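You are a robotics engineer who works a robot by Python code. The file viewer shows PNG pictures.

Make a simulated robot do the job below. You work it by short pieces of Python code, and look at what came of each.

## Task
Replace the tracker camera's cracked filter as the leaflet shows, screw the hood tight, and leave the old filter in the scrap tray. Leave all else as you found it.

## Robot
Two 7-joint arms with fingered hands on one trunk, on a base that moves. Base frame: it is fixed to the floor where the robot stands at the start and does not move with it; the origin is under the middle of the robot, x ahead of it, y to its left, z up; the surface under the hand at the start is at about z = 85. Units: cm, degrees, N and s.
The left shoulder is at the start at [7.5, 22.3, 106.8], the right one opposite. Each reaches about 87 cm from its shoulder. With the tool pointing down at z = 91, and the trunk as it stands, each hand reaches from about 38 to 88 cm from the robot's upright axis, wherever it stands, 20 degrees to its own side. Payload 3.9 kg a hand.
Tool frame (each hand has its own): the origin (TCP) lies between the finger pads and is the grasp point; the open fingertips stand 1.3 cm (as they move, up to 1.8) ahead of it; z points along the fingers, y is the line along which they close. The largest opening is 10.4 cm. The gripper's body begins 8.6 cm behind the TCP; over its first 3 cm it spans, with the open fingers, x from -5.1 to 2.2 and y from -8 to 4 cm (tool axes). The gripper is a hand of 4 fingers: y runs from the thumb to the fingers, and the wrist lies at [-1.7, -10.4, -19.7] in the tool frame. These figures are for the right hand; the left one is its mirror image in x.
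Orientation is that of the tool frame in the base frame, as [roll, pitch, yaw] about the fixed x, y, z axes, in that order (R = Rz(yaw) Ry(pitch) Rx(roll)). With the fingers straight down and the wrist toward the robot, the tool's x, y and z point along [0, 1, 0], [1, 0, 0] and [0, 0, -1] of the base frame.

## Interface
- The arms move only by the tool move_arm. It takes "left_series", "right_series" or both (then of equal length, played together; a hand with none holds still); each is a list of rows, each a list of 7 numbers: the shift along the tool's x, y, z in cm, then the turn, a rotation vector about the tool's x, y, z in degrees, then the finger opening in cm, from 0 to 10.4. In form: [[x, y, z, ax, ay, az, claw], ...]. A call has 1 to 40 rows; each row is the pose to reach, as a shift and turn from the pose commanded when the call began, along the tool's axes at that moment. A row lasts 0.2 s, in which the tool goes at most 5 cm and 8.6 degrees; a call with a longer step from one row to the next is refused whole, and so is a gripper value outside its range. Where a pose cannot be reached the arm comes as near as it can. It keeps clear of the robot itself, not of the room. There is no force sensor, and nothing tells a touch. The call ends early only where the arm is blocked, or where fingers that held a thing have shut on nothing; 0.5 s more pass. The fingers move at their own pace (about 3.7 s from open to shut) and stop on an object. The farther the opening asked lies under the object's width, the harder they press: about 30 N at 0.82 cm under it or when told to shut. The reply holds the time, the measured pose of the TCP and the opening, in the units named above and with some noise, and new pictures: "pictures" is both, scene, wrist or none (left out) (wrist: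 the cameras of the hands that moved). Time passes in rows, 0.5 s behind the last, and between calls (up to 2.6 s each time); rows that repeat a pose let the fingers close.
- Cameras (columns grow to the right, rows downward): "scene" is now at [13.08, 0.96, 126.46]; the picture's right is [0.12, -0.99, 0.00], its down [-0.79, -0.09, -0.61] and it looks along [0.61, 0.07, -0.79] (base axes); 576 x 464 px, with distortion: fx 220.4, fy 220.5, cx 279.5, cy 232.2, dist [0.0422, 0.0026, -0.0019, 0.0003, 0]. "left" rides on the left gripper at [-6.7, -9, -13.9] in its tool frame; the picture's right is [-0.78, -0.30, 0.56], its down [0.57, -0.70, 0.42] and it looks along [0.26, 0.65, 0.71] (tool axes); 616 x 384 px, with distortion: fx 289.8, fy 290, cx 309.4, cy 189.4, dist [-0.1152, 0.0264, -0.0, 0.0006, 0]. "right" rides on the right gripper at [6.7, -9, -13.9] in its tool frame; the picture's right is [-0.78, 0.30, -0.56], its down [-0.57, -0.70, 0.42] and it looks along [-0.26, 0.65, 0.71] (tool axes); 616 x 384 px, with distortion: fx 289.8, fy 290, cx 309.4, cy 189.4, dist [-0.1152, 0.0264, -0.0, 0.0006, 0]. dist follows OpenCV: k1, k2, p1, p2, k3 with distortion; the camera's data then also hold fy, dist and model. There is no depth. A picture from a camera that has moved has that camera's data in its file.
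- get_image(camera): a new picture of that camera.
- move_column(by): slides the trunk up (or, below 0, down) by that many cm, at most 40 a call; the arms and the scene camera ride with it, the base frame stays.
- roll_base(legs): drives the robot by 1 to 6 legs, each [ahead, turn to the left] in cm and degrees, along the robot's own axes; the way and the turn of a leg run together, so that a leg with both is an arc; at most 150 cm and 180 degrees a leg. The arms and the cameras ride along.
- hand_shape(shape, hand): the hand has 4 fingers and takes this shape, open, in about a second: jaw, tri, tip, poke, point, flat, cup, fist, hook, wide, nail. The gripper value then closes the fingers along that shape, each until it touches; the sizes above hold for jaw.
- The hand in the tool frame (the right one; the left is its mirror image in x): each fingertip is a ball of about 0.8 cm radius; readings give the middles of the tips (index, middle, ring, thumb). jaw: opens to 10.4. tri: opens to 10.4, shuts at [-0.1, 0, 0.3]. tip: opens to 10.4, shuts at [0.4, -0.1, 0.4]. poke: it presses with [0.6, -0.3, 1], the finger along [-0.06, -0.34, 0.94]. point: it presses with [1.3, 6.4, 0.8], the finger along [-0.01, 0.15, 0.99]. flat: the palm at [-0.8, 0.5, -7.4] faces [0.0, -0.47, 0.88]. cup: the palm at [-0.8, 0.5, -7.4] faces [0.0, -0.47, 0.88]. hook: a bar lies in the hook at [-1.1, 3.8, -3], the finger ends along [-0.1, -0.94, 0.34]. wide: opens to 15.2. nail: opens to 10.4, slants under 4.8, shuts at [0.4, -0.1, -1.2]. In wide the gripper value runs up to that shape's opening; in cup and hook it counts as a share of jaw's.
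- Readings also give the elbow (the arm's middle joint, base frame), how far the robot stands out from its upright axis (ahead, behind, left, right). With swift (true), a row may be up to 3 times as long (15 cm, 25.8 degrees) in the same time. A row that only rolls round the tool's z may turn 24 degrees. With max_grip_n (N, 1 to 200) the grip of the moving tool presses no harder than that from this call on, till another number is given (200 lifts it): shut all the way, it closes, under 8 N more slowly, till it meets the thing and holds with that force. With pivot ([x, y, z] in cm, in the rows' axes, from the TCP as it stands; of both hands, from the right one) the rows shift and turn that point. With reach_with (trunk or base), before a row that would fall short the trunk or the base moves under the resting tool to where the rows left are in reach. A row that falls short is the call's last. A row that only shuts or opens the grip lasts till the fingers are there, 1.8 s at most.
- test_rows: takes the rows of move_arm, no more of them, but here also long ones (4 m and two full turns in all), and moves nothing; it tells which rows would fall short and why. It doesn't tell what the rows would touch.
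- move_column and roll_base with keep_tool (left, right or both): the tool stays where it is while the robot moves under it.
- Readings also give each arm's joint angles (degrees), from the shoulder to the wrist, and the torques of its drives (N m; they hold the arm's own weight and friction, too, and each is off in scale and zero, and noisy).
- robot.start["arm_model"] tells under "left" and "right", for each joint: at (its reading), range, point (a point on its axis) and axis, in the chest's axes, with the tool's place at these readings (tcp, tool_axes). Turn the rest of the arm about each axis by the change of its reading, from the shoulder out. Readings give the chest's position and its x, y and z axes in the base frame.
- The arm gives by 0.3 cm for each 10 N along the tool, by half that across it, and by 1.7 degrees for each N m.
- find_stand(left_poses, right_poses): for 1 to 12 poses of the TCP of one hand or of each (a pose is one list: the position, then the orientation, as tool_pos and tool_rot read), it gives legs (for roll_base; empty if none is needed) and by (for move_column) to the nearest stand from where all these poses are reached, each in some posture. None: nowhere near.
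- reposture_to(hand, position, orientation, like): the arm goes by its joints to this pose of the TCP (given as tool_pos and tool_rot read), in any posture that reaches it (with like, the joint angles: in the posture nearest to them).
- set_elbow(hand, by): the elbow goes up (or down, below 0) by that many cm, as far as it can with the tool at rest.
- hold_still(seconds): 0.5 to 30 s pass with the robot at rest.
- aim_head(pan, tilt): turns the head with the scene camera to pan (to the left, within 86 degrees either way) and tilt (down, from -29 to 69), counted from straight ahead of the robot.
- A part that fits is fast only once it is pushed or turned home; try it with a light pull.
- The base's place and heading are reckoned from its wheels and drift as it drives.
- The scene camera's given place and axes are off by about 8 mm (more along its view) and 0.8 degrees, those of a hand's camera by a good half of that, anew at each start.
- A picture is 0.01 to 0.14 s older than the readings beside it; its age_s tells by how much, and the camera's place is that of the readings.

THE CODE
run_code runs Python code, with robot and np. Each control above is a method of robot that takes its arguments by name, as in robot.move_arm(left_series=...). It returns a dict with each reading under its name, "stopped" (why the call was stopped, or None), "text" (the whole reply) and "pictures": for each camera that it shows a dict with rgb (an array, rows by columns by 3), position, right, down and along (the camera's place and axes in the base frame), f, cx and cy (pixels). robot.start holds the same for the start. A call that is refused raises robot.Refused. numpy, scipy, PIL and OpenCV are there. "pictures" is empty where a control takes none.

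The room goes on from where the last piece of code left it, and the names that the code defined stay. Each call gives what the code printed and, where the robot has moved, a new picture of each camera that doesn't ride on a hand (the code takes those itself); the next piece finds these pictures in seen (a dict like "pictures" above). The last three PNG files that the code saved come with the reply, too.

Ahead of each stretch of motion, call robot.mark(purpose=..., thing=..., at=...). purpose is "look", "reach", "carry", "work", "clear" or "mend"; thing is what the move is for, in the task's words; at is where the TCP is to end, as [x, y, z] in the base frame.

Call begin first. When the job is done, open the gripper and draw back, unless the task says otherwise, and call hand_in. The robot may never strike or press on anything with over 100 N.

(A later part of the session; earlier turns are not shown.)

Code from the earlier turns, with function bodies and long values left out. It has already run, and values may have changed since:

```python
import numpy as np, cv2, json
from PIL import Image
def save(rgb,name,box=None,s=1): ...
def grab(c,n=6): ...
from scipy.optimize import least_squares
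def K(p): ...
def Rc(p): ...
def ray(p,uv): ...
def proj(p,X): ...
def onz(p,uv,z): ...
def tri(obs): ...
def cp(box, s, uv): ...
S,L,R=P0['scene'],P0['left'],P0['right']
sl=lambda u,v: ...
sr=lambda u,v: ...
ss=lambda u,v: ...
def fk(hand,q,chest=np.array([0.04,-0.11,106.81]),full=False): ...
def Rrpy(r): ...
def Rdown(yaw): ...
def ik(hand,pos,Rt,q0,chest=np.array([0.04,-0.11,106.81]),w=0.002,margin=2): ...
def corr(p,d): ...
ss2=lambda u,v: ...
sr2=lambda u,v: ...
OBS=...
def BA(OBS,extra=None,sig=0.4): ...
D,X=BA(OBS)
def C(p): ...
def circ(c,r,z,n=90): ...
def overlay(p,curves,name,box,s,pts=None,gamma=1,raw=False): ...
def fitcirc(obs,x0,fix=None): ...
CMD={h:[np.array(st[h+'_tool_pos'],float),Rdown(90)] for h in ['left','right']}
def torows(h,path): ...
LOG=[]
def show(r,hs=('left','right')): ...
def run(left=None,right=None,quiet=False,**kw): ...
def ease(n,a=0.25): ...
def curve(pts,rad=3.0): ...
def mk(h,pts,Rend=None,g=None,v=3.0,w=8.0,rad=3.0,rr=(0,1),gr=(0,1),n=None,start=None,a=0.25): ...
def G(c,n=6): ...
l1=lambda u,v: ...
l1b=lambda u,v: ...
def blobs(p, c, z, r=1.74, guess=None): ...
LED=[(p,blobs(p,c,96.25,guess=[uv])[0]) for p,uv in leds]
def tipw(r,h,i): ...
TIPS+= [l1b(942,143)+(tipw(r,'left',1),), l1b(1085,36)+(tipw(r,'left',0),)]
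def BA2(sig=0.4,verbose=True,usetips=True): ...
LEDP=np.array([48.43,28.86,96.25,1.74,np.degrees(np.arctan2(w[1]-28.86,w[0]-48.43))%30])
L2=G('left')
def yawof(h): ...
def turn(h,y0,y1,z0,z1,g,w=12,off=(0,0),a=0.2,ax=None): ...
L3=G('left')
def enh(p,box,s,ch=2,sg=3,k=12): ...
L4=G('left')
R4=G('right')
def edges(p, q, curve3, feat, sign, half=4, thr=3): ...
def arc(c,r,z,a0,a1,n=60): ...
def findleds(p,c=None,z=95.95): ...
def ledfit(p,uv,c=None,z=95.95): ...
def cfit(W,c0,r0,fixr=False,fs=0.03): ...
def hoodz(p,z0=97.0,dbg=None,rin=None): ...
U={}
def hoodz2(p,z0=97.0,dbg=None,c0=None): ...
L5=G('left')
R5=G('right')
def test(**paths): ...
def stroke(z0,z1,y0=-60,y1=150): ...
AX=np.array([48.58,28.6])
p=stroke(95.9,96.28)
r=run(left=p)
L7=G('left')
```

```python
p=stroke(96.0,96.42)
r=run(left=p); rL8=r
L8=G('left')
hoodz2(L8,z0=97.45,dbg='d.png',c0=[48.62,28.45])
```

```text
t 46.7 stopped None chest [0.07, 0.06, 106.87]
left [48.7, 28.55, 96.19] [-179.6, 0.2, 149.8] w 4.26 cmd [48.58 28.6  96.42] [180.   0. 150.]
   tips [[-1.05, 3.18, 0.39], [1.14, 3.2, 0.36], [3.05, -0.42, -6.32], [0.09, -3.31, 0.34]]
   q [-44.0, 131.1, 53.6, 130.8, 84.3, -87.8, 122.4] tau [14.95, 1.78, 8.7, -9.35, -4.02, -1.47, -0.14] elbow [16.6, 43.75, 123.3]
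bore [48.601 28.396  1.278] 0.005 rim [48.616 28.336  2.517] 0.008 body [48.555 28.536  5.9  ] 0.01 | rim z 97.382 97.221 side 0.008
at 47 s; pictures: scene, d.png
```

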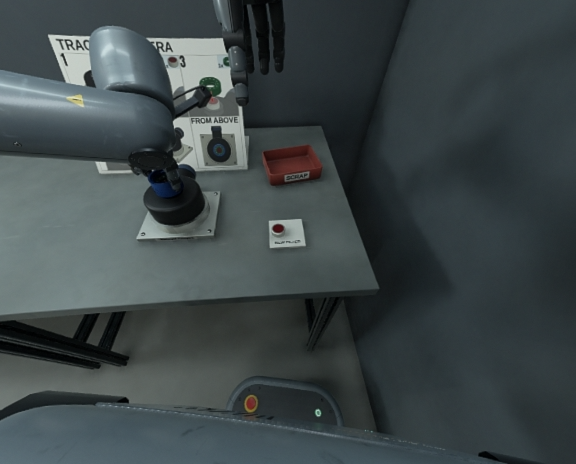

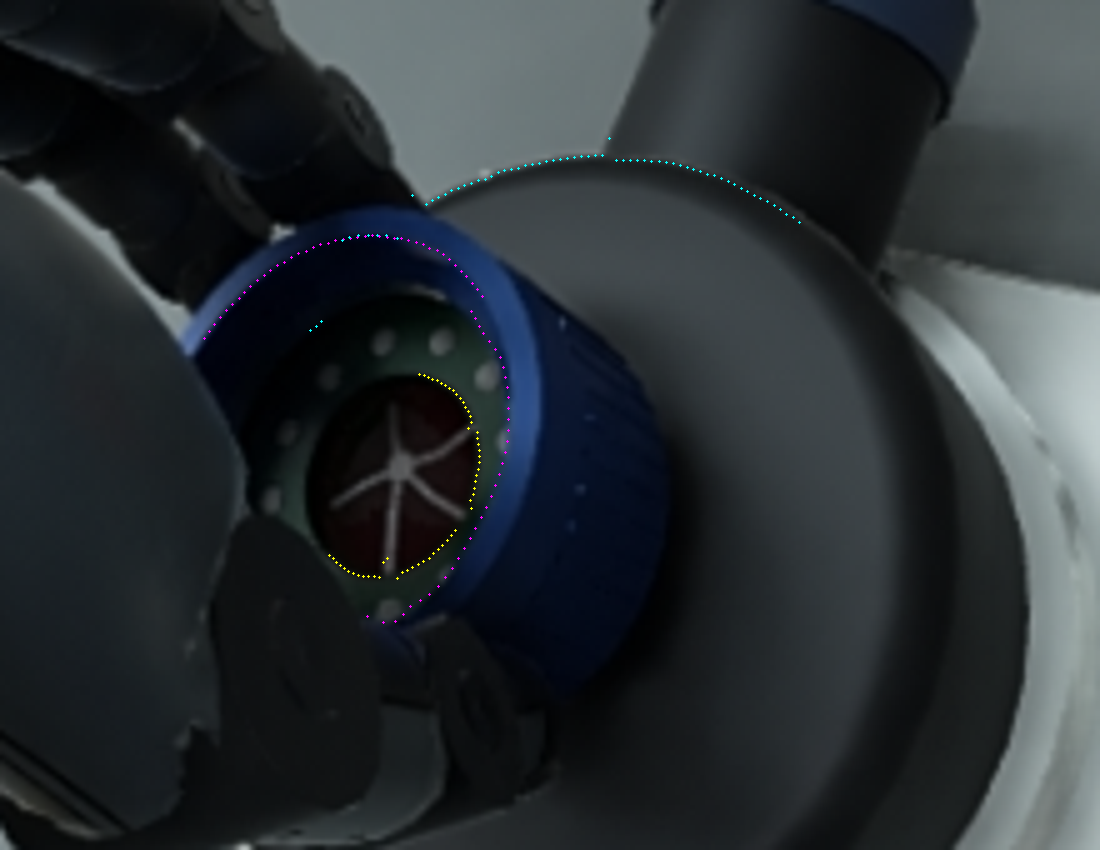

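```python
p=stroke(96.08,96.52)
r=run(left=p); rL9=r
L9=G('left')
hoodz2(L9,z0=97.55,dbg='d.png',c0=[48.62,28.45])
```

```text
t 55.5 stopped None chest [0.04, 0.1, 106.91]
left [48.73, 28.67, 96.56] [179.9, 0.0, 150.2] w 4.26 cmd [48.58 28.6  96.52] [180.   0. 150.]
   tips [[-0.96, 3.33, 0.41], [1.14, 3.2, 0.36], [3.06, -0.53, -6.45], [0.09, -3.31, 0.34]]
   q [-43.7, 131.1, 53.6, 130.5, 84.5, -88.4, 122.3] tau [13.08, 2.81, 7.67, -5.85, -1.92, -0.46, -0.23] elbow [16.51, 43.44, 123.22]
bore [48.587 28.634  1.299] 0.007 rim [48.455 28.804  2.724] 0.012 body [48.548 28.63   5.9  ] 0.013 | rim z 97.763 97.763 side -0.113
at 55 s; pictures: scene, d.png
```

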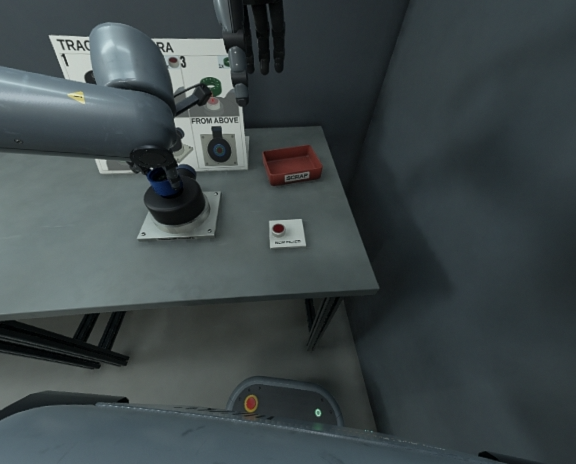

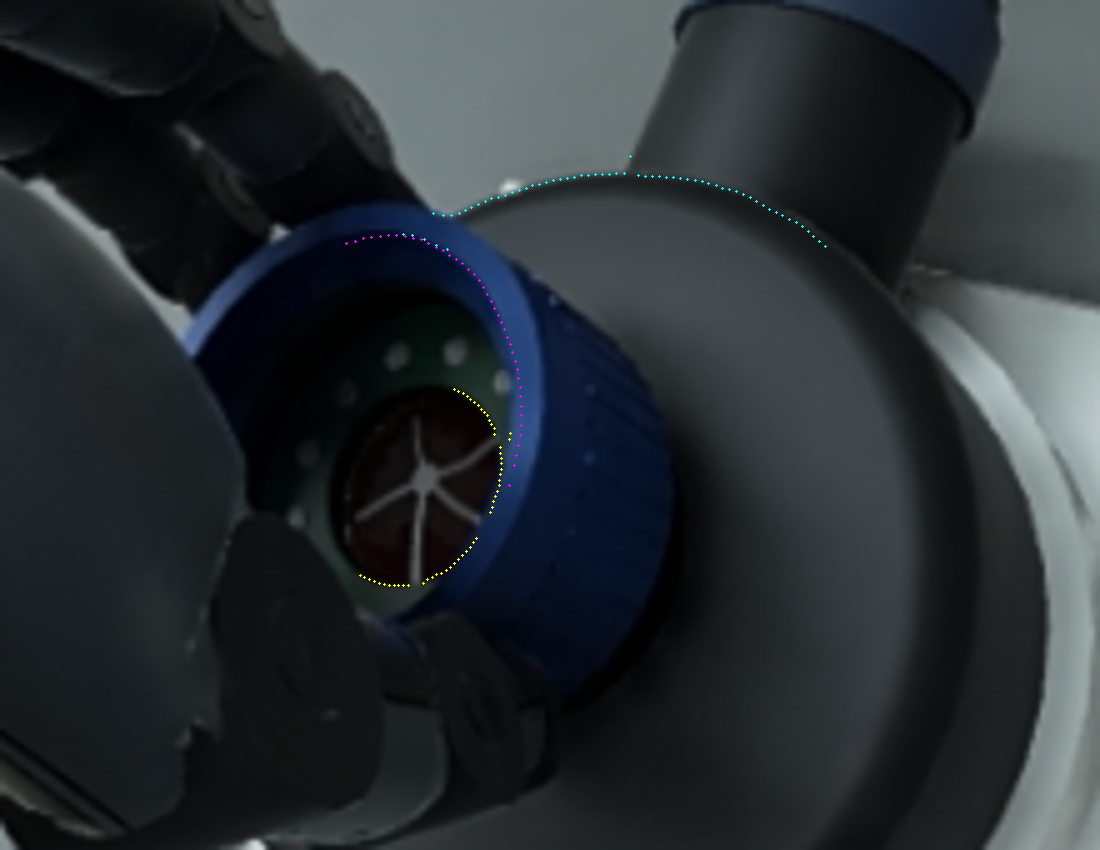

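```python
robot.mark(purpose='carry',thing='hood',at=[48,47,101])
r=run(left=mk('left',[[48.56,28.55,97.0],[48.56,28.55,100.8]],v=1.0,a=0.35)); rL10=r
L10=G('left');S10=G('scene')
overlay(L10,[circ(AX,1.74,95.95)],'l.png',(230,150,450,384),5,gamma=0.7)
overlay(S10,[],'s.png',(120,140,240,260),8,gamma=0.7);
```

```text
t 57.1 stopped None chest [0.04, 0.1, 106.86]
left [48.55, 28.51, 100.84] [179.9, 0.3, 150.1] w 4.26 cmd [ 48.56  28.55 100.8 ] [180.   0. 150.]
   tips [[-0.96, 3.33, 0.41], [1.14, 3.2, 0.36], [3.06, -0.53, -6.45], [0.09, -3.31, 0.34]]
   q [-40.8, 130.1, 57.7, 128.0, 89.0, -93.0, 118.0] tau [12.41, 3.27, 7.6, -6.52, -1.98, -0.32, -0.34] elbow [15.7, 43.6, 123.64]
at 57 s; pictures: scene, l.png, s.png
```

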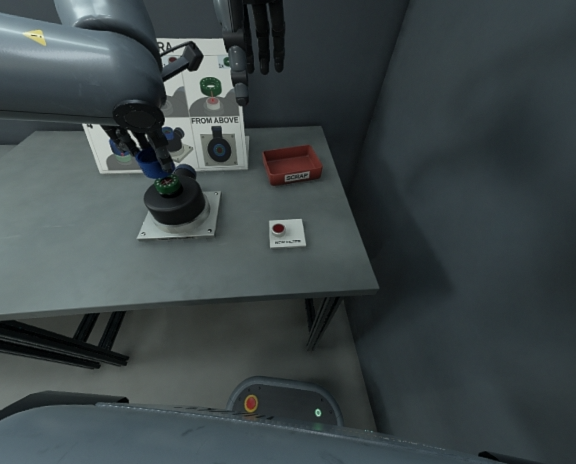

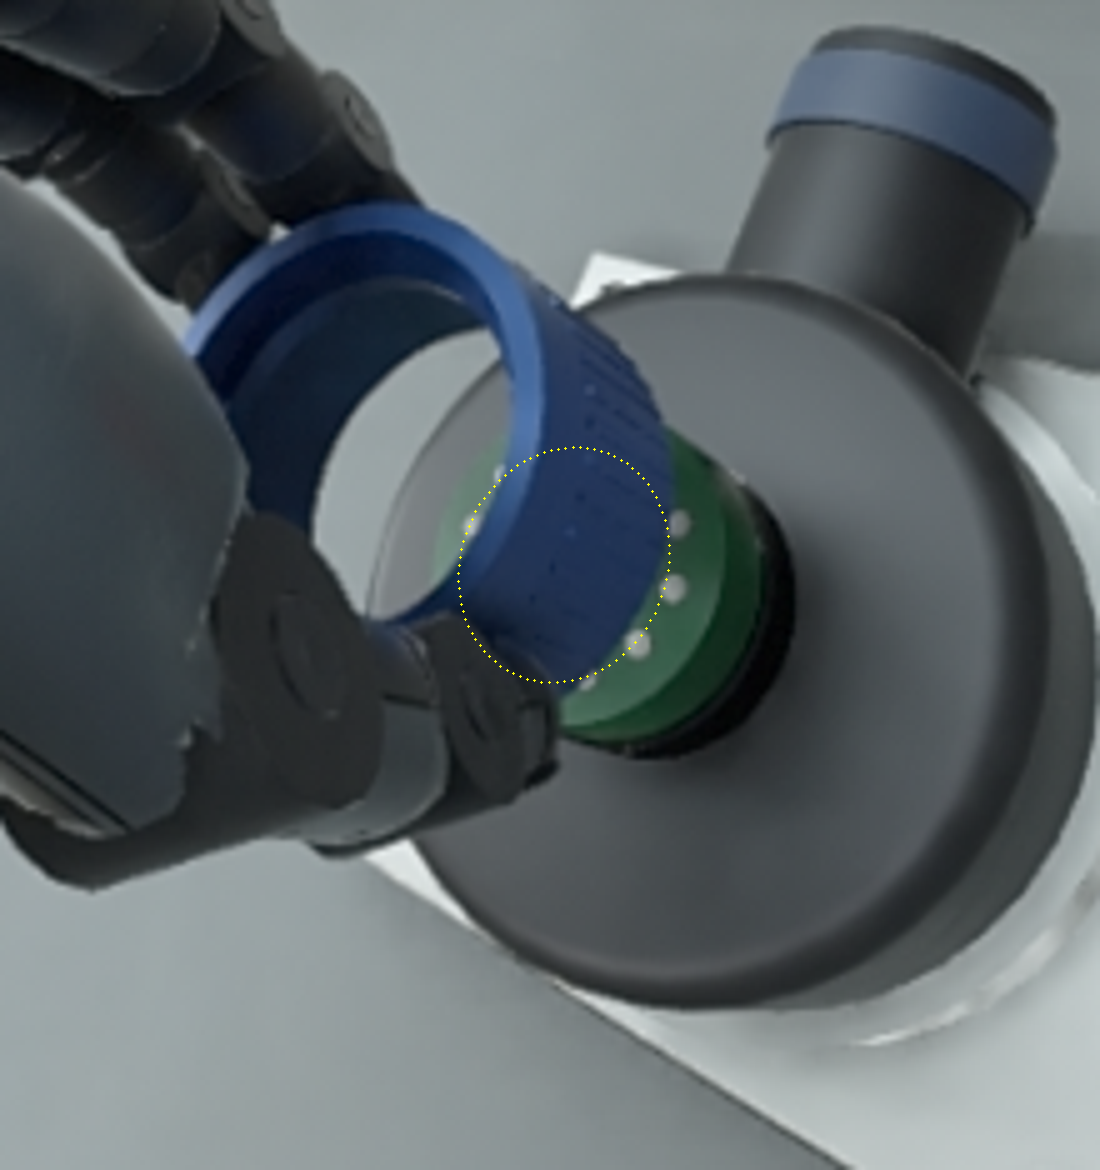

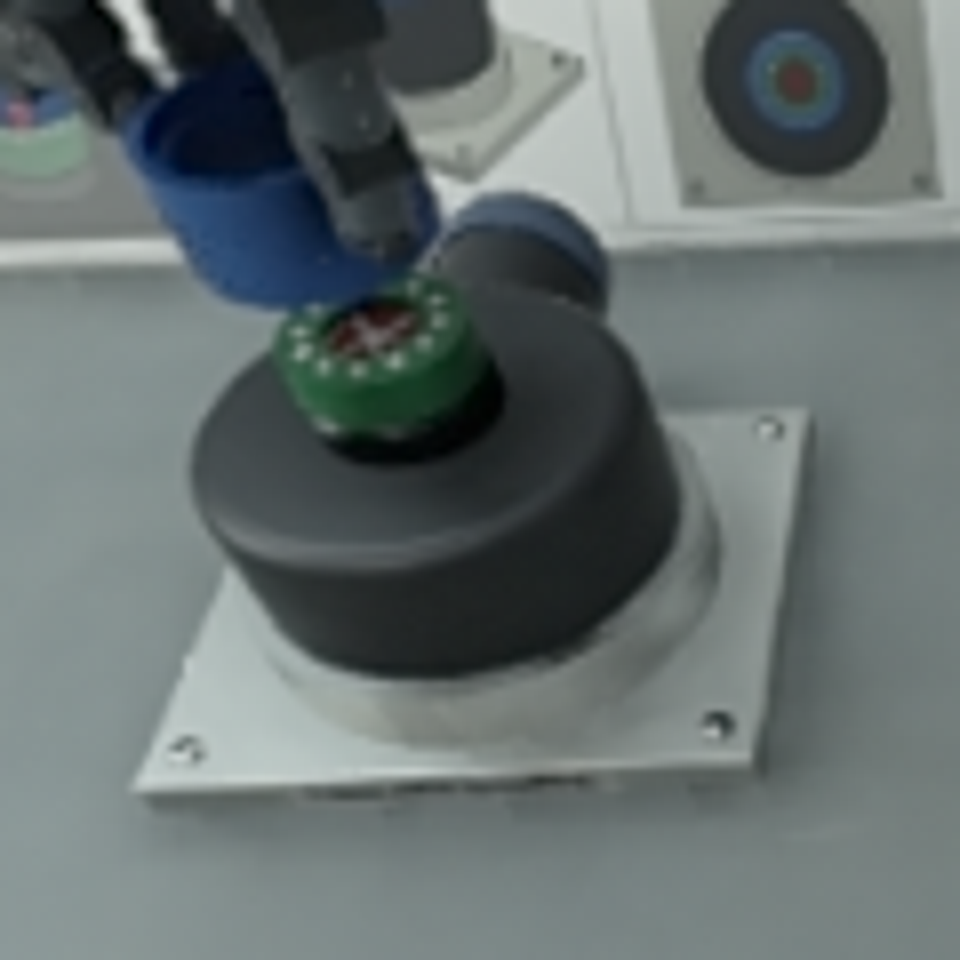

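```python
pl=mk('left',[[48,47.5,101]],65,v=3.0,a=0.2)
pr=mk('right',[[48.55,28.6,104],[48.55,28.6,99.5]],120,7.0,v=3.2,rad=4)
if test(left=pl) :
    r=run(left=pl); rL11=r
    L11=G('left');R11=G('right');S11=G('scene')
    if test(right=pr+[(np.array([48.55,28.6,95]),Rdown(120),7.0)]):
        robot.mark(purpose='reach',thing='LED ring',at=[48.55,28.6,95.6])
        r=robot.hand_shape(shape='tri',hand='right');LOG.append(r)
        r=run(right=pr); rR12=r
        L12=G('left');R12=G('right');S12=G('scene')
        save(L12['rgb'],'l.png',None,2);save(R12['rgb'],'r.png',None,2)
```

```text
every row is in reach
left fingertips at the last pose, as now bent (base frame): [[50.6, 45.2, 100.6], [51.4, 47.2, 100.6], [48.8, 50.5, 107.4], [45.0, 49.0, 100.7]]
t 60.4 stopped None chest [0.04, 0.06, 106.77]
left [48.1, 47.42, 100.93] [179.8, 0.0, 65.2] w 4.28 cmd [ 48.   47.5 101. ] [180.   0.  65.]
   tips [[-1.02, 3.19, 0.44], [1.14, 3.2, 0.36], [3.06, -0.53, -6.45], [-0.02, -3.31, 0.29]]
   q [-33.1, 94.7, 50.5, 105.2, 110.6, -70.0, -14.0] tau [8.6, 9.08, 9.11, -2.0, -0.98, 0.64, -0.32] elbow [5.14, 50.76, 111.46]
every row is in reach
right fingertips at the last pose, as now bent (base frame): [[53.1, 32.5, 94.8], [54.4, 30.5, 94.7], [55.6, 28.5, 95.1], [43.4, 25.5, 95.0]]
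t 64.0 stopped None chest [0.04, 0.06, 106.77]
right [48.59, 28.54, 99.48] [179.7, 0.0, 119.9] w 7.07 cmd [48.55 28.6  99.5 ] [180.   0. 120.]
   tips [[1.09, 4.26, 0.45], [-1.17, 4.23, 0.38], [-2.99, -0.74, -5.36], [0.01, -4.27, 0.25]]
   q [108.4, 9.1, -68.8, 62.9, -104.9, 72.4, -129.9] tau [14.85, 7.62, 8.63, -3.72, 0.13, -0.43, 0.14] elbow [35.2, -12.01, 117.03]
at 64 s; pictures: scene, l.png, r.png
```

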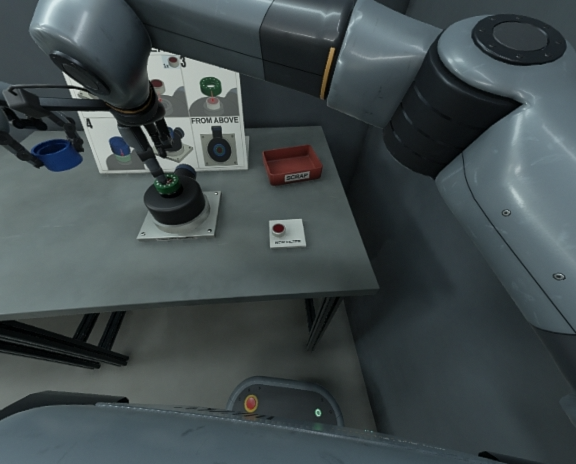

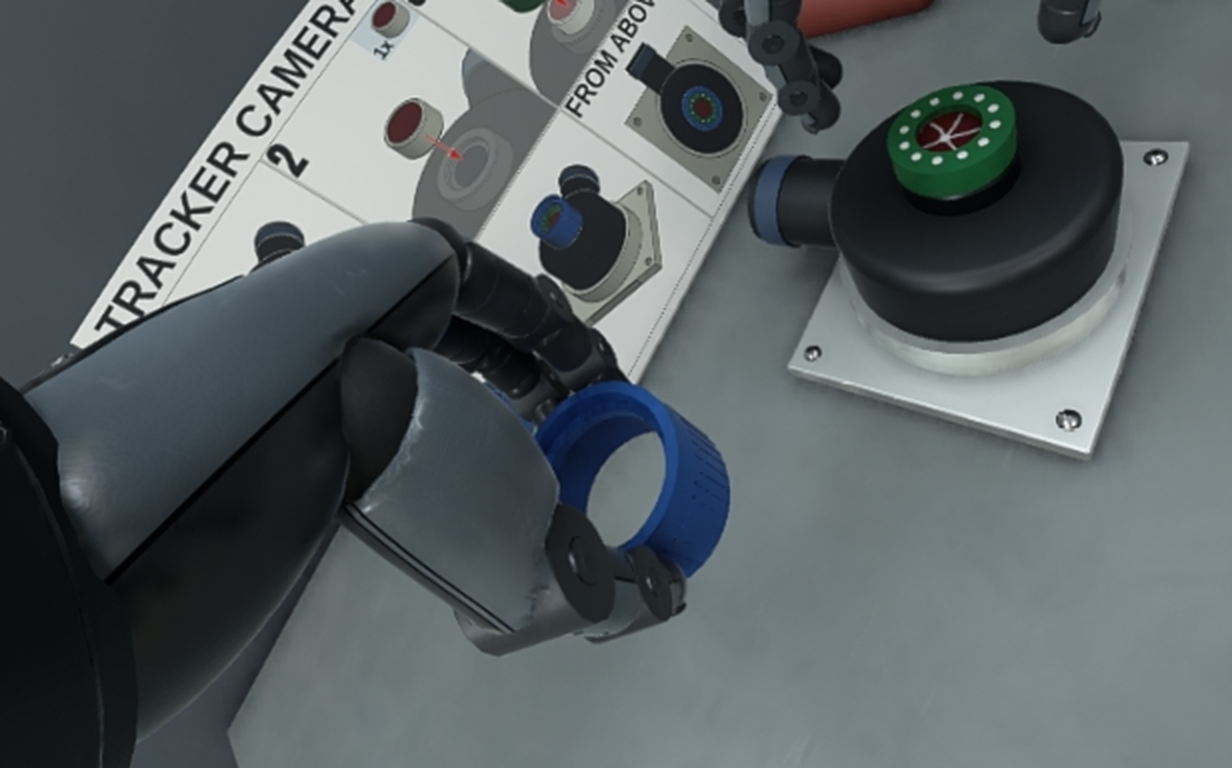

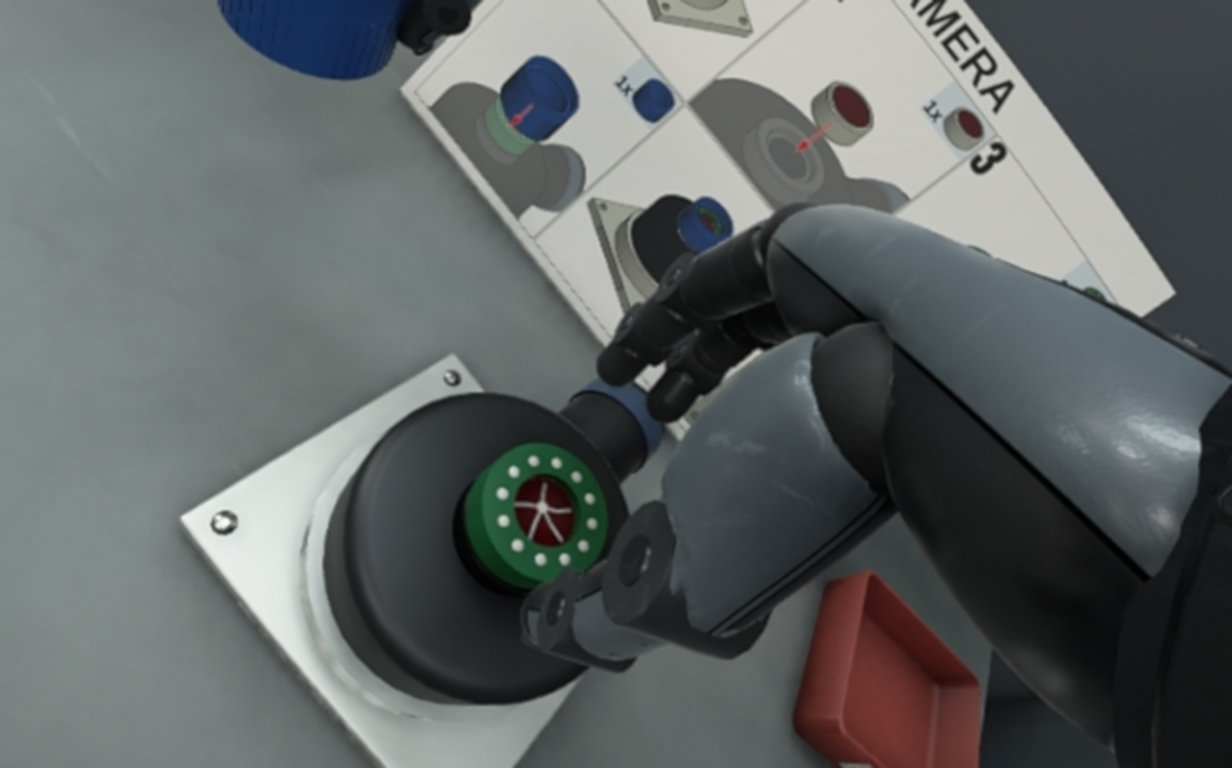

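```python
cur=[circ(AX,2.35,95.9),circ(AX,2.35,94.5),circ(AX,2.3,93.3)]
pts=np.array(list(X.values())+[tipw(rR12,'right',i) for i in (0,1,3)])
overlay(L12,cur,'l.png',(380,0,610,240),5,pts=pts,gamma=0.7)
overlay(R12,cur,'r.png',(80,160,360,384),5,pts=pts,gamma=0.7)
overlay(R12,cur,'r2.png',(190,0,520,140),4,pts=pts,gamma=0.7);
```

```text
at 64 s; pictures: l.png, r.png, r2.png
```

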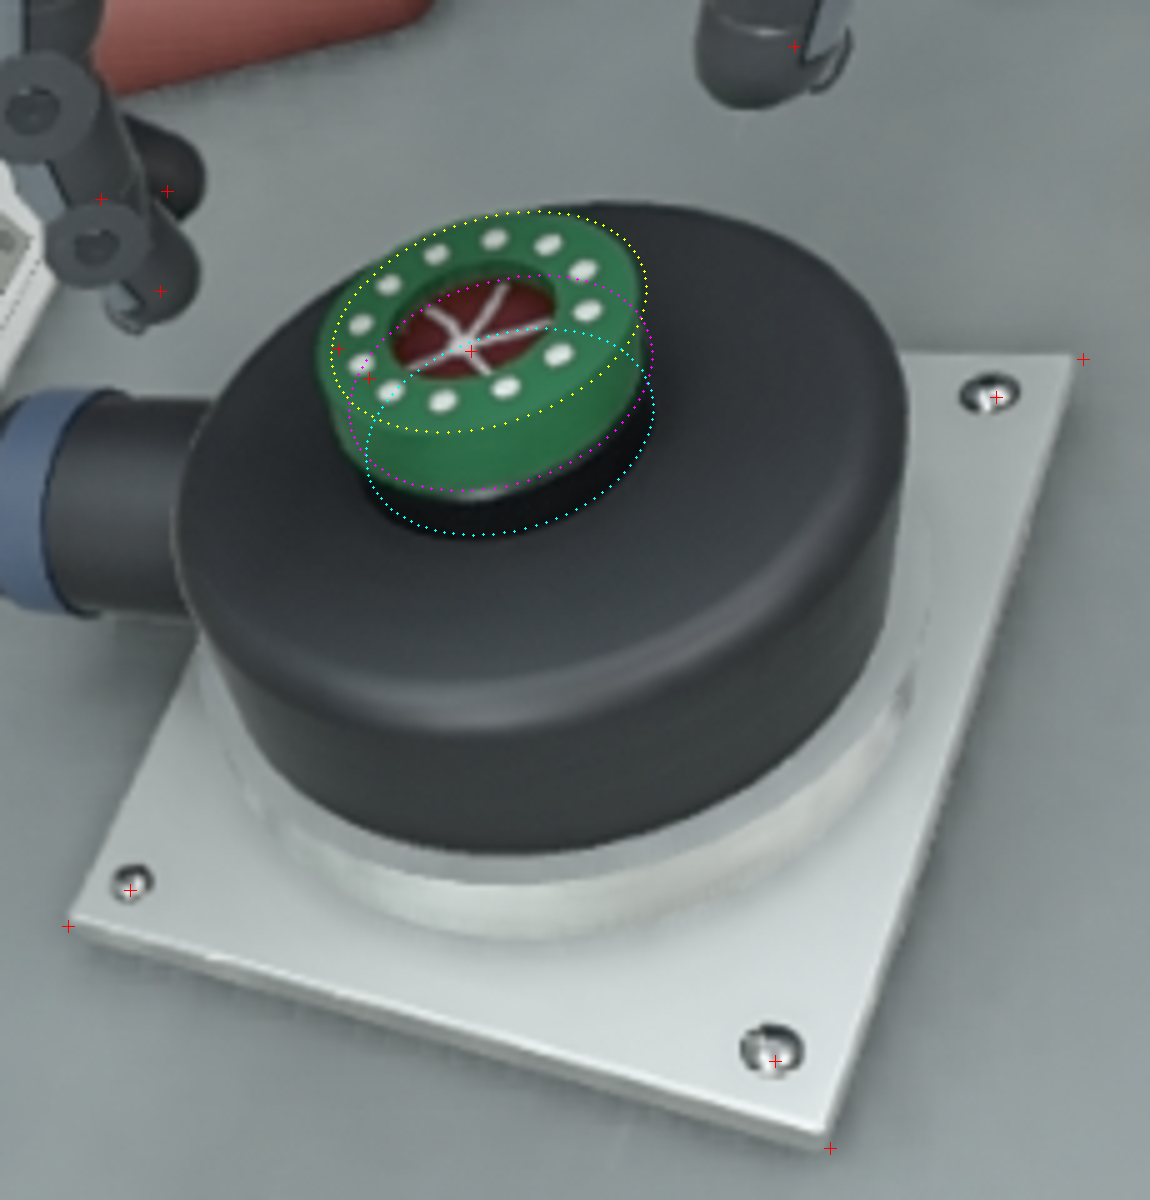

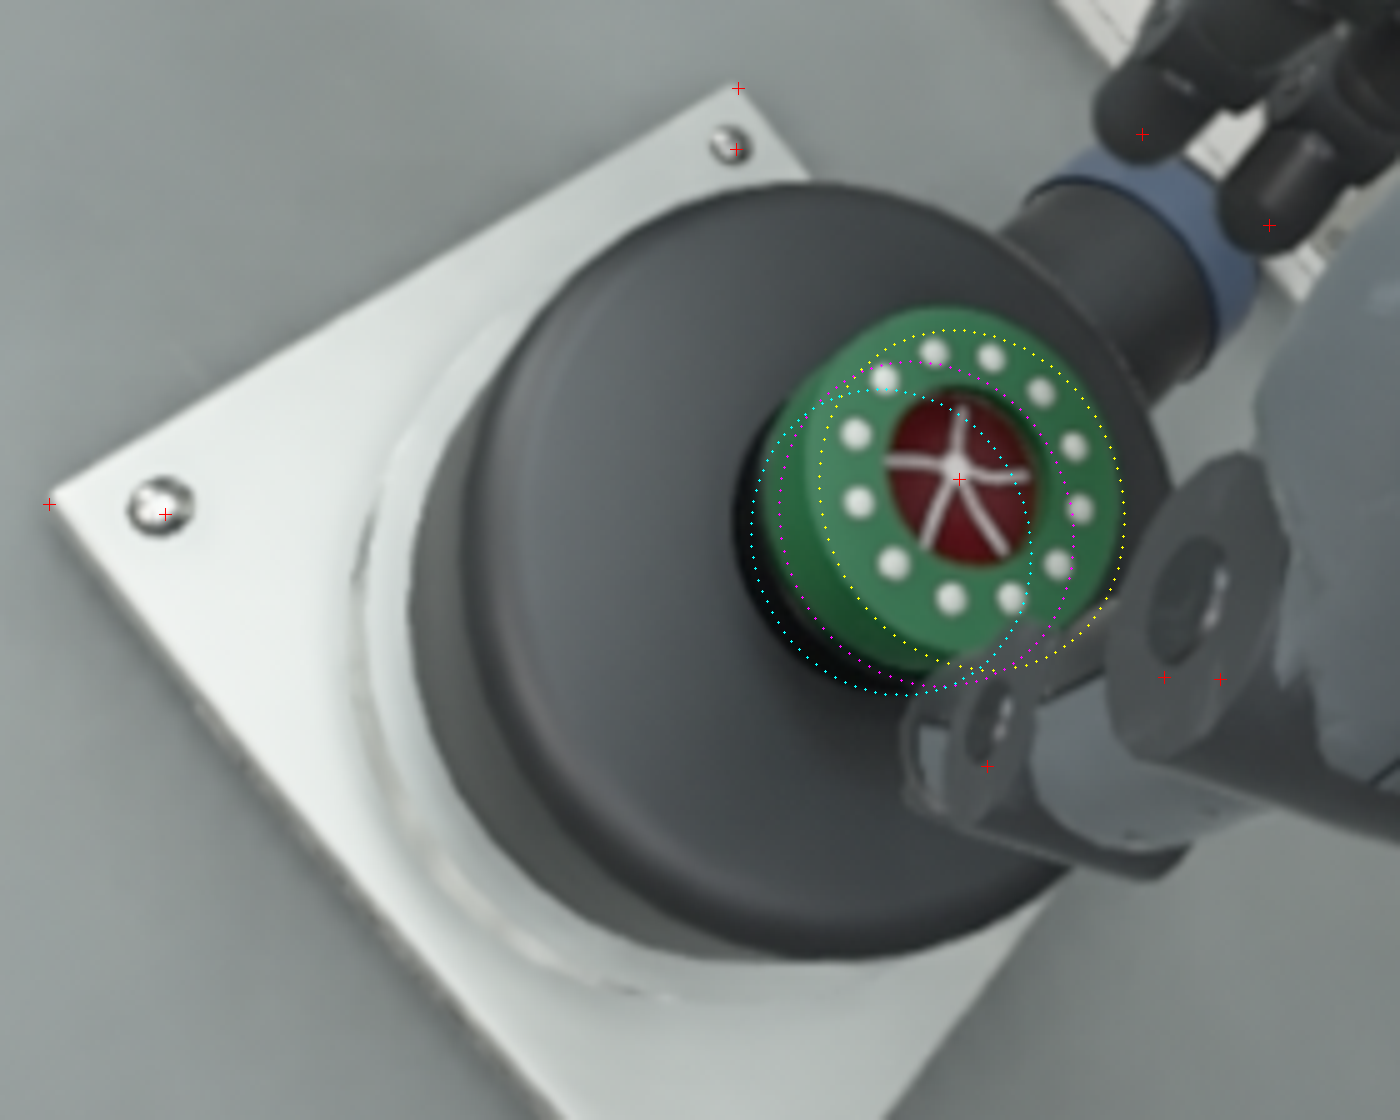

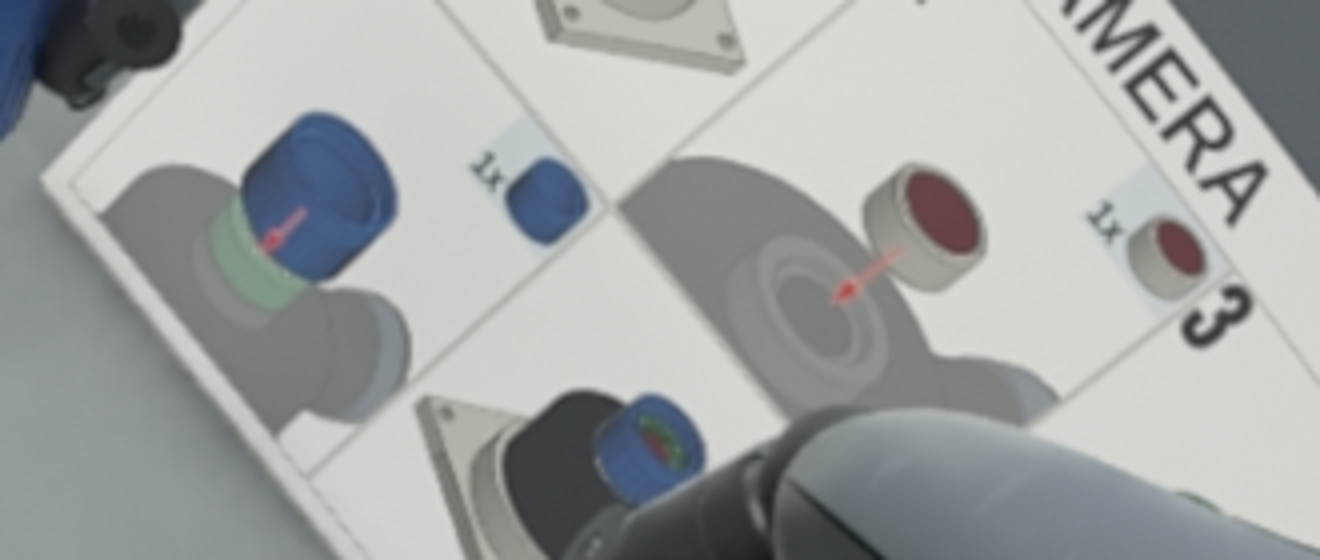

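```python
l12=lambda u,v:(L12,cp((380,0),5,(u,v)))
r12=lambda u,v:(R12,cp((80,160),5,(u,v)))
r12b=lambda u,v:(R12,cp((190,0),4,(u,v)))
OBS['cNR'].append(l12(1075,354));OBS['sNR'].append(l12(989,393));OBS['cNL']+=[l12(824,1134),r12(47,495)];OBS['sNL']+=[l12(771,1049),r12(160,505)]
OBS['cFL']+=[l12(68,915),r12(733,80),(L10,cp((230,150),5,(594,251)))];OBS['sFL']+=[l12(132,883),r12(730,145)]
OBS['cNR'].append((L3,cp((230,150),5,(680,62))));OBS['sNR'].append((L3,cp((230,150),5,(675,123))))
OBS['crack2']=[l12(461,345),r12(957,466)]
OBS['leafL']=[r12b(38,178),(L,cp((230,0),5,(388,1176))),(S,cp((40,20),4,(238,613)))]
OBS['leafX']=[r12b(608,208),(L,cp((230,0),5,(408,644))),(S,cp((40,20),4,(392,390)))]
TIPS+=[r12(1143,115)+(tipw(rR12,'right',0),),r12(1266,208)+(tipw(rR12,'right',1),),l12(152,275)+(tipw(rR12,'right',0),),l12(160,178)+(tipw(rR12,'right',1),)]
import inspect
def BA2(sig=0.4,verbose=True,usetips=True):
    names=[n for n in OBS if len(OBS[n])>1]; cams=['scene','left','right']
    views={}
    for n in names:
        for p,uv in OBS[n]: views[id(p)]=p
    for p,uv in LED: views[id(p)]=p
    vk=list(views); nv=len(vk); nn=len(names)
    x0=np.r_[np.concatenate([D[c] for c in cams]),np.concatenate([X[n] if n in X else tri([(C(p),uv) for p,uv in OBS[n]])[0] for n in names]),LEDP,np.zeros(6*nv)]
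    pri=np.r_[[.6,.6,.9,.6,.6,.6],[.35,.35,.5,.35,.35,.35],[.35,.35,.5,.35,.35,.35]]
    o=18+3*nn
    def f(x):
        Dd={c:x[6*i:6*i+6] for i,c in enumerate(cams)}; Xx={n:x[18+3*i:21+3*i] for i,n in enumerate(names)}
        lp=x[o:o+5]; dv=x[o+5:].reshape(-1,6)
        r=[x[:18]/pri,(dv/np.array([.08,.08,.08,.15,.15,.15])).ravel()]
        cache={k:corr(views[k],Dd[views[k]['cam']]+dv[i]) for i,k in enumerate(vk)}
        for n in names:
            for p,uv in OBS[n]: r.append((proj(cache[id(p)],Xx[n])[0]-uv)/sig)
        t=np.radians(lp[4]+30*np.arange(12)); Pl=np.c_[lp[0]+lp[3]*np.cos(t),lp[1]+lp[3]*np.sin(t),np.full(12,lp[2])]
        pc={}
        for p,uv in LED:
            if id(p) not in pc: pc[id(p)]=proj(cache[id(p)],Pl)
            d=pc[id(p)]-uv; r.append(d[np.argmin(np.hypot(*d.T))]/sig)
        if usetips:
            for p,uv,w in TIPS: r.append((proj(corr(p,Dd[p['cam']]),w)[0]-uv)/2.5)
        for grp in (['sNR','sNL','sFR','sFL'],['cNR','cNL','cFR','cFL'],['cardFL','cardFR']):
            z=np.array([Xx[n][2] for n in grp]); r.append((z-z.mean())/0.02)
        return np.concatenate(r)
    s=least_squares(f,x0,loss='soft_l1',f_scale=2,max_nfev=15)
    sd=np.sqrt(np.diag(np.linalg.inv(s.jac.T@s.jac)))
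    for i,c in enumerate(cams): D[c]=s.x[6*i:6*i+6]; print(c,D[c].round(2),sd[6*i:6*i+6].round(2))
    for k,dv in zip(vk,s.x[o+5:].reshape(-1,6)): views[k]['dv']=dv
    for i,n in enumerate(names):
        X[n]=s.x[18+3*i:21+3*i]
        if verbose: print(n,X[n].round(2),sd[18+3*i:21+3*i].round(2),[np.round(proj(C(p),X[n])[0]-uv,1).tolist() for p,uv in OBS[n]])
    LEDP[:]=s.x[o:o+5]; print('LED',LEDP.round(2),sd[o:o+5].round(2),'cost',s.cost,len(s.fun))
    print('tips',[np.round(proj(C(p),w)[0]-uv,1).tolist() for p,uv,w in TIPS])
def C(p): return corr(p,D[p['cam']]+p.get('dv',0))
LED+=[(L2,u) for u in U['L2']]+[(L3,u) for u in U['L3']]+[(L4,cp((230,150),6,u)) for u in [(453,398),(524,396),(579,437),(602,516),(531,689),(455,730),(314,590)]]
BA2(usetips=False,verbose=False);BA2()
for p in (L12,R12): print(p['dv'].round(2),ledfit(p,findleds(p),z=LEDP[2])[0])
```

```text
scene [ 0.24 -0.22  0.57  0.7   0.18  0.69] [0.25 0.29 0.31 0.27 0.27 0.24]
left [-0.14  0.17 -0.16 -0.02  0.26  0.13] [0.17 0.14 0.22 0.15 0.14 0.16]
right [ 0.41  0.31  0.32 -0.32  0.53  0.05] [0.19 0.16 0.23 0.18 0.2  0.19]
LED [48.62 28.55 96.1   1.75  9.47] [0.04 0.05 0.3  0.01 0.24] cost 22.931727994952077 318
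tips [[4.1, 0.9], [4.6, 0.2], [-4.8, 1.6], [-4.2, 1.2], [1.8, 5.0], [1.4, 4.7]]
scene [ 0.22 -0.01  0.85  0.67  0.2   0.7 ] [0.25 0.25 0.24 0.27 0.27 0.23]
left [ 0.08  0.33  0.12 -0.02  0.29  0.17] [0.08 0.07 0.1  0.15 0.13 0.15]
right [ 0.19  0.47  0.59 -0.35  0.53  0.05] [0.11 0.1  0.12 0.18 0.2  0.18]
sNR [43.58 20.31 86.25] [0.06 0.07 0.15] [[0.0, 0.0], [-0.2, 0.1], [-0.0, 0.0], [0.1, -0.2], [-0.2, 0.4]]
sNL [41.18 34.75 86.25] [0.05 0.05 0.15] [[-0.1, 0.1], [0.1, 0.2], [-0.1, -0.1], [-0.0, 0.1], [0.1, 0.1]]
sFR [56.03 22.35 86.25] [0.09 0.08 0.15] [[0.1, -0.1], [-0.0, 0.2]]
sFL [53.64 36.81 86.25] [0.07 0.06 0.15] [[0.1, 0.1], [-0.1, 0.3], [-0.2, -0.2], [0.1, -0.3]]
cNR [42.65 18.97 86.06] [0.06 0.07 0.15] [[-0.0, -0.2], [-0.0, -0.2], [-0.1, -0.2], [0.4, -0.1], [0.1, -0.0], [-0.2, -0.3]]
cFR [57.42 21.41 86.07] [0.09 0.08 0.15] [[-0.1, 0.0], [0.2, 0.1], [-0.2, 0.1]]
cFL [54.6  38.14 86.08] [0.07 0.07 0.15] [[0.1, 0.2], [0.1, -0.1], [-0.1, 0.4], [0.1, 0.3], [-0.0, 0.0]]
cNL [39.84 35.7  86.07] [0.06 0.06 0.15] [[0.0, -0.2], [0.1, -0.1], [-0.1, 0.1], [0.1, 0.1], [-0.2, -0.1]]
crack [48.73 28.75 95.24] [0.05 0.05 0.13] [[-0.2, 0.1], [0.1, 0.1], [0.1, -0.3], [0.1, -0.2]]
leafR [68.63 16.29 85.37] [0.14 0.11 0.19] [[0.2, 0.2], [0.1, -0.0], [-0.0, -0.5], [0.1, 0.1]]
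newf [45.06  4.61 87.38] [0.11 0.12 0.22] [[0.0, 0.0], [-0.1, 0.0]]
cardFL [48.6   7.28 85.7 ] [0.1  0.11 0.18] [[-0.2, -0.1], [0.1, 0.2], [-0.2, -0.0]]
cardFR [49.85 -0.65 85.7 ] [0.13 0.15 0.18] [[0.0, -0.0], [-0.0, 0.1]]
crack2 [48.83 28.76 95.21] [0.07 0.06 0.15] [[-0.0, -0.0], [-0.0, 0.0]]
leafL [61.74 58.03 85.37] [0.22 0.22 0.29] [[-0.2, 0.1], [-0.1, -0.2], [0.0, -0.1]]
leafX [70.88 44.89 97.45] [0.24 0.13 0.2 ] [[0.2, 0.0], [-0.0, 0.2], [-0.0, 0.1]]
LED [48.61 28.55 95.72  1.75  9.44] [0.04 0.04 0.12 0.01 0.23] cost 24.666027892061454 330
tips [[0.8, -1.2], [1.5, -2.2], [-1.6, -0.9], [-0.8, -1.0], [0.2, 1.3], [-0.2, 1.0]]
[-0.03  0.06 -0.11 -0.04  0.09  0.03] [48.67042153 28.62639294 14.07052424]
[ 0.03  0.04 -0.01 -0.1   0.06 -0.01] [48.66669507 28.59533047 13.79994346]
at 64 s; pictures: none, as the robot has not moved
```

```python
AX=np.array([48.62,28.55]); RG=np.array([48.67,28.61])
cur=[circ(RG,2.38,95.66),circ(RG,2.38,94.22),circ(AX,2.38,93.05)]
a=overlay(L12,cur,None,(430,25,530,120),8,gamma=0.6)
b=overlay(R12,cur,None,(215,210,315,305),8,gamma=0.6)
Image.fromarray(np.hstack([a,b])).save('l.png')
```

```text
at 64 s; pictures: l.png
```

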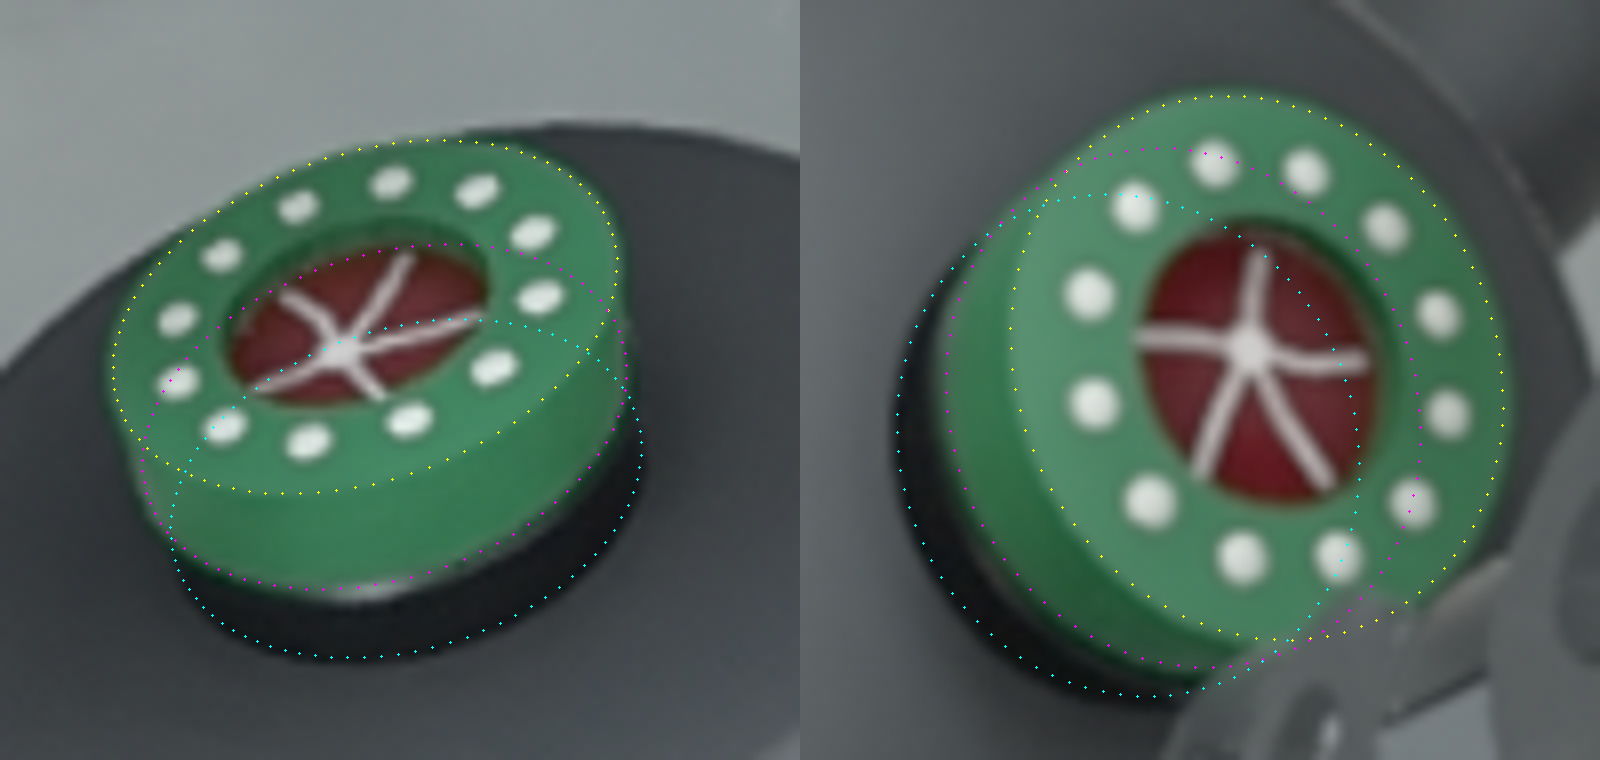

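```python
p=mk('right',[[48.63,28.6,95.35]],g=6.0,v=1.6)
p+=[(p[-1][0],p[-1][1],2.8)]
r=run(right=p,max_grip_n=10); rR13=r
L13=G('left');R13=G('right')
def duo(Lp,Rp,cur=[],pts=None,name='l.png',gamma=0.6,lb=(410,0,550,125),rb=(195,195,335,320)):
    a=overlay(Lp,cur,None,lb,6,gamma=gamma,pts=pts); b=overlay(Rp,cur,None,rb,6,gamma=gamma,pts=pts)
    Image.fromarray(np.hstack([a,b])).save(name)
duo(L13,R13,[],np.array([tipw(r,'right',i) for i in (0,1,3)]))
print(r['left_gripper_width'])
```

```text
t 66.5 stopped None chest [0.04, 0.12, 106.76]
right [48.68, 28.47, 95.3] [179.8, 0.0, 119.9] w 3.84 cmd [48.63 28.6  95.35] [180.   0. 120.]
   tips [[0.93, 2.66, 0.34], [-1.1, 2.5, 0.39], [-3.0, -0.75, -5.92], [0.05, -3.04, 0.29]]
   q [104.8, 8.3, -70.7, 64.7, -108.3, 70.0, -127.7] tau [15.61, 7.23, 8.93, -3.67, 0.12, -0.46, 0.12] elbow [36.05, -12.35, 114.86]
4.27
at 66 s; pictures: scene, l.png
```

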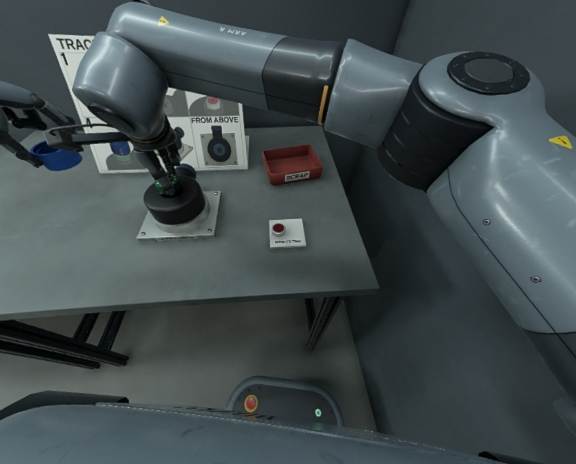

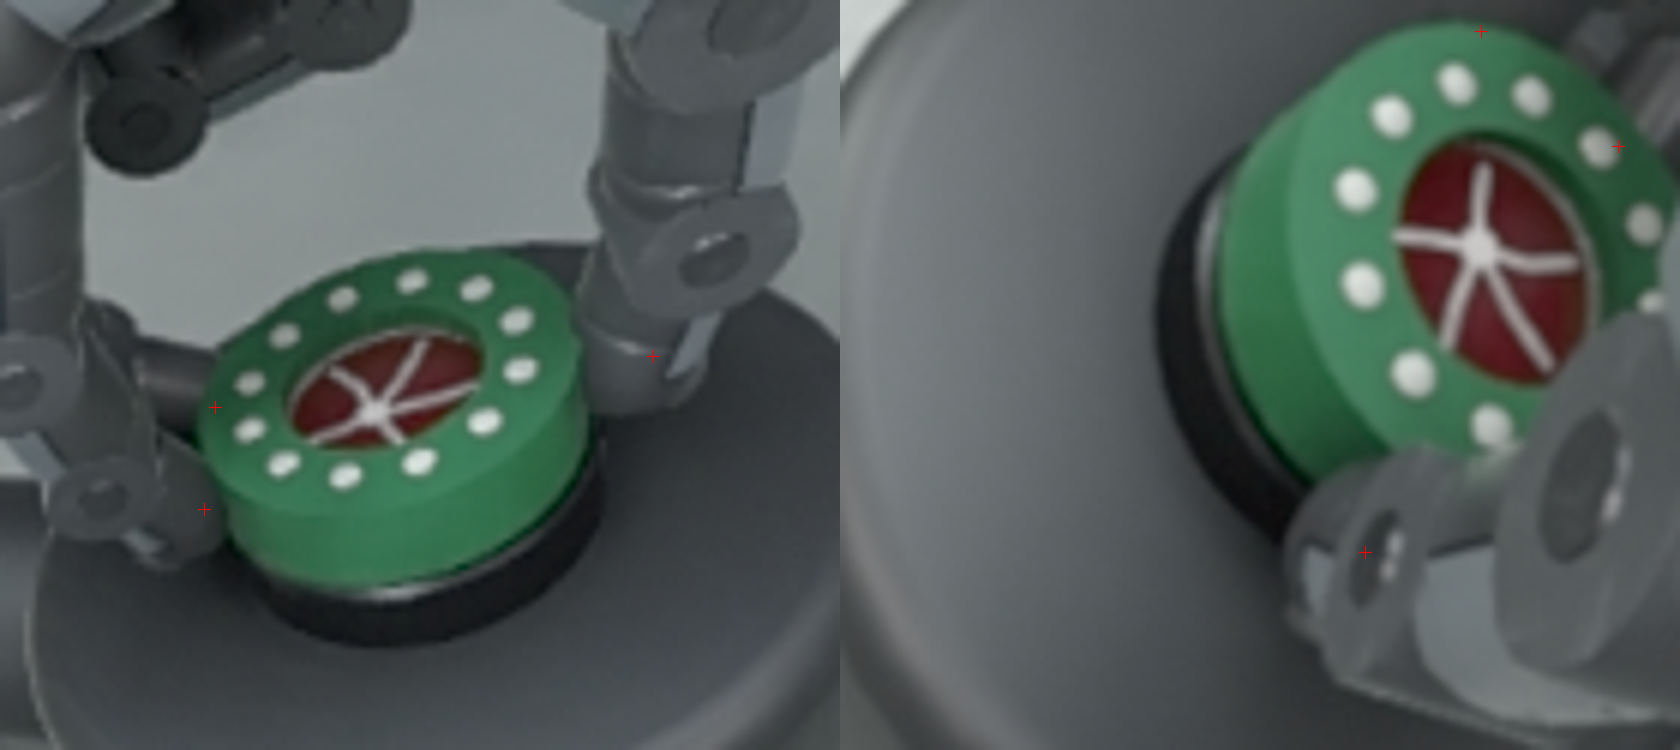

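```python
for t in (0.6,0.8,1.0,1.2):
    print(t,((proj(C(L12),X['cNL']-[0,0,t])[0]-(380,0)+.5)*5).round(),((proj(C(L12),X['cFL']-[0,0,t])[0]-(380,0)+.5)*5).round(),((proj(C(S10),X['cNR']-[0,0,t])[0]-(120,140)+.5)*8).round(),((proj(C(S10),X['cNL']-[0,0,t])[0]-(120,140)+.5)*8).round())
robot.mark(purpose='carry',thing='LED ring',at=[52,13.5,86.2])
r=run(right=mk('right',[[48.58,28.57,95.8],[48.58,28.57,98.3]],v=0.8,a=0.35)); rR14=r
L14=G('left');R14=G('right');S14=G('scene')
duo(L14,R14,[],None)
overlay(S14,[],'s.png',(120,140,240,260),8,gamma=0.7);
```

```text
0.6 [ 822. 1146.] [ 77. 929.] [762. 773.] [144. 804.]
0.8 [ 822. 1150.] [ 80. 933.] [763. 777.] [148. 808.]
1.0 [ 821. 1154.] [ 82. 936.] [765. 781.] [151. 812.]
1.2 [ 820. 1157.] [ 85. 940.] [767. 786.] [155. 817.]
t 68.1 stopped None chest [0.04, 0.12, 106.76]
right [48.67, 28.55, 98.27] [179.8, 0.0, 119.9] w 3.75 cmd [48.58 28.57 98.3 ] [180.   0. 120.]
   tips [[0.9, 2.73, 0.48], [-1.1, 2.5, 0.39], [-2.98, -0.49, -6.43], [0.05, -3.04, 0.29]]
   q [107.1, 8.8, -68.8, 63.5, -106.4, 72.1, -129.3] tau [15.08, 7.33, 9.17, -3.14, 0.2, -0.45, 0.12] elbow [35.52, -11.92, 116.09]
at 68 s; pictures: scene, l.png, s.png
```

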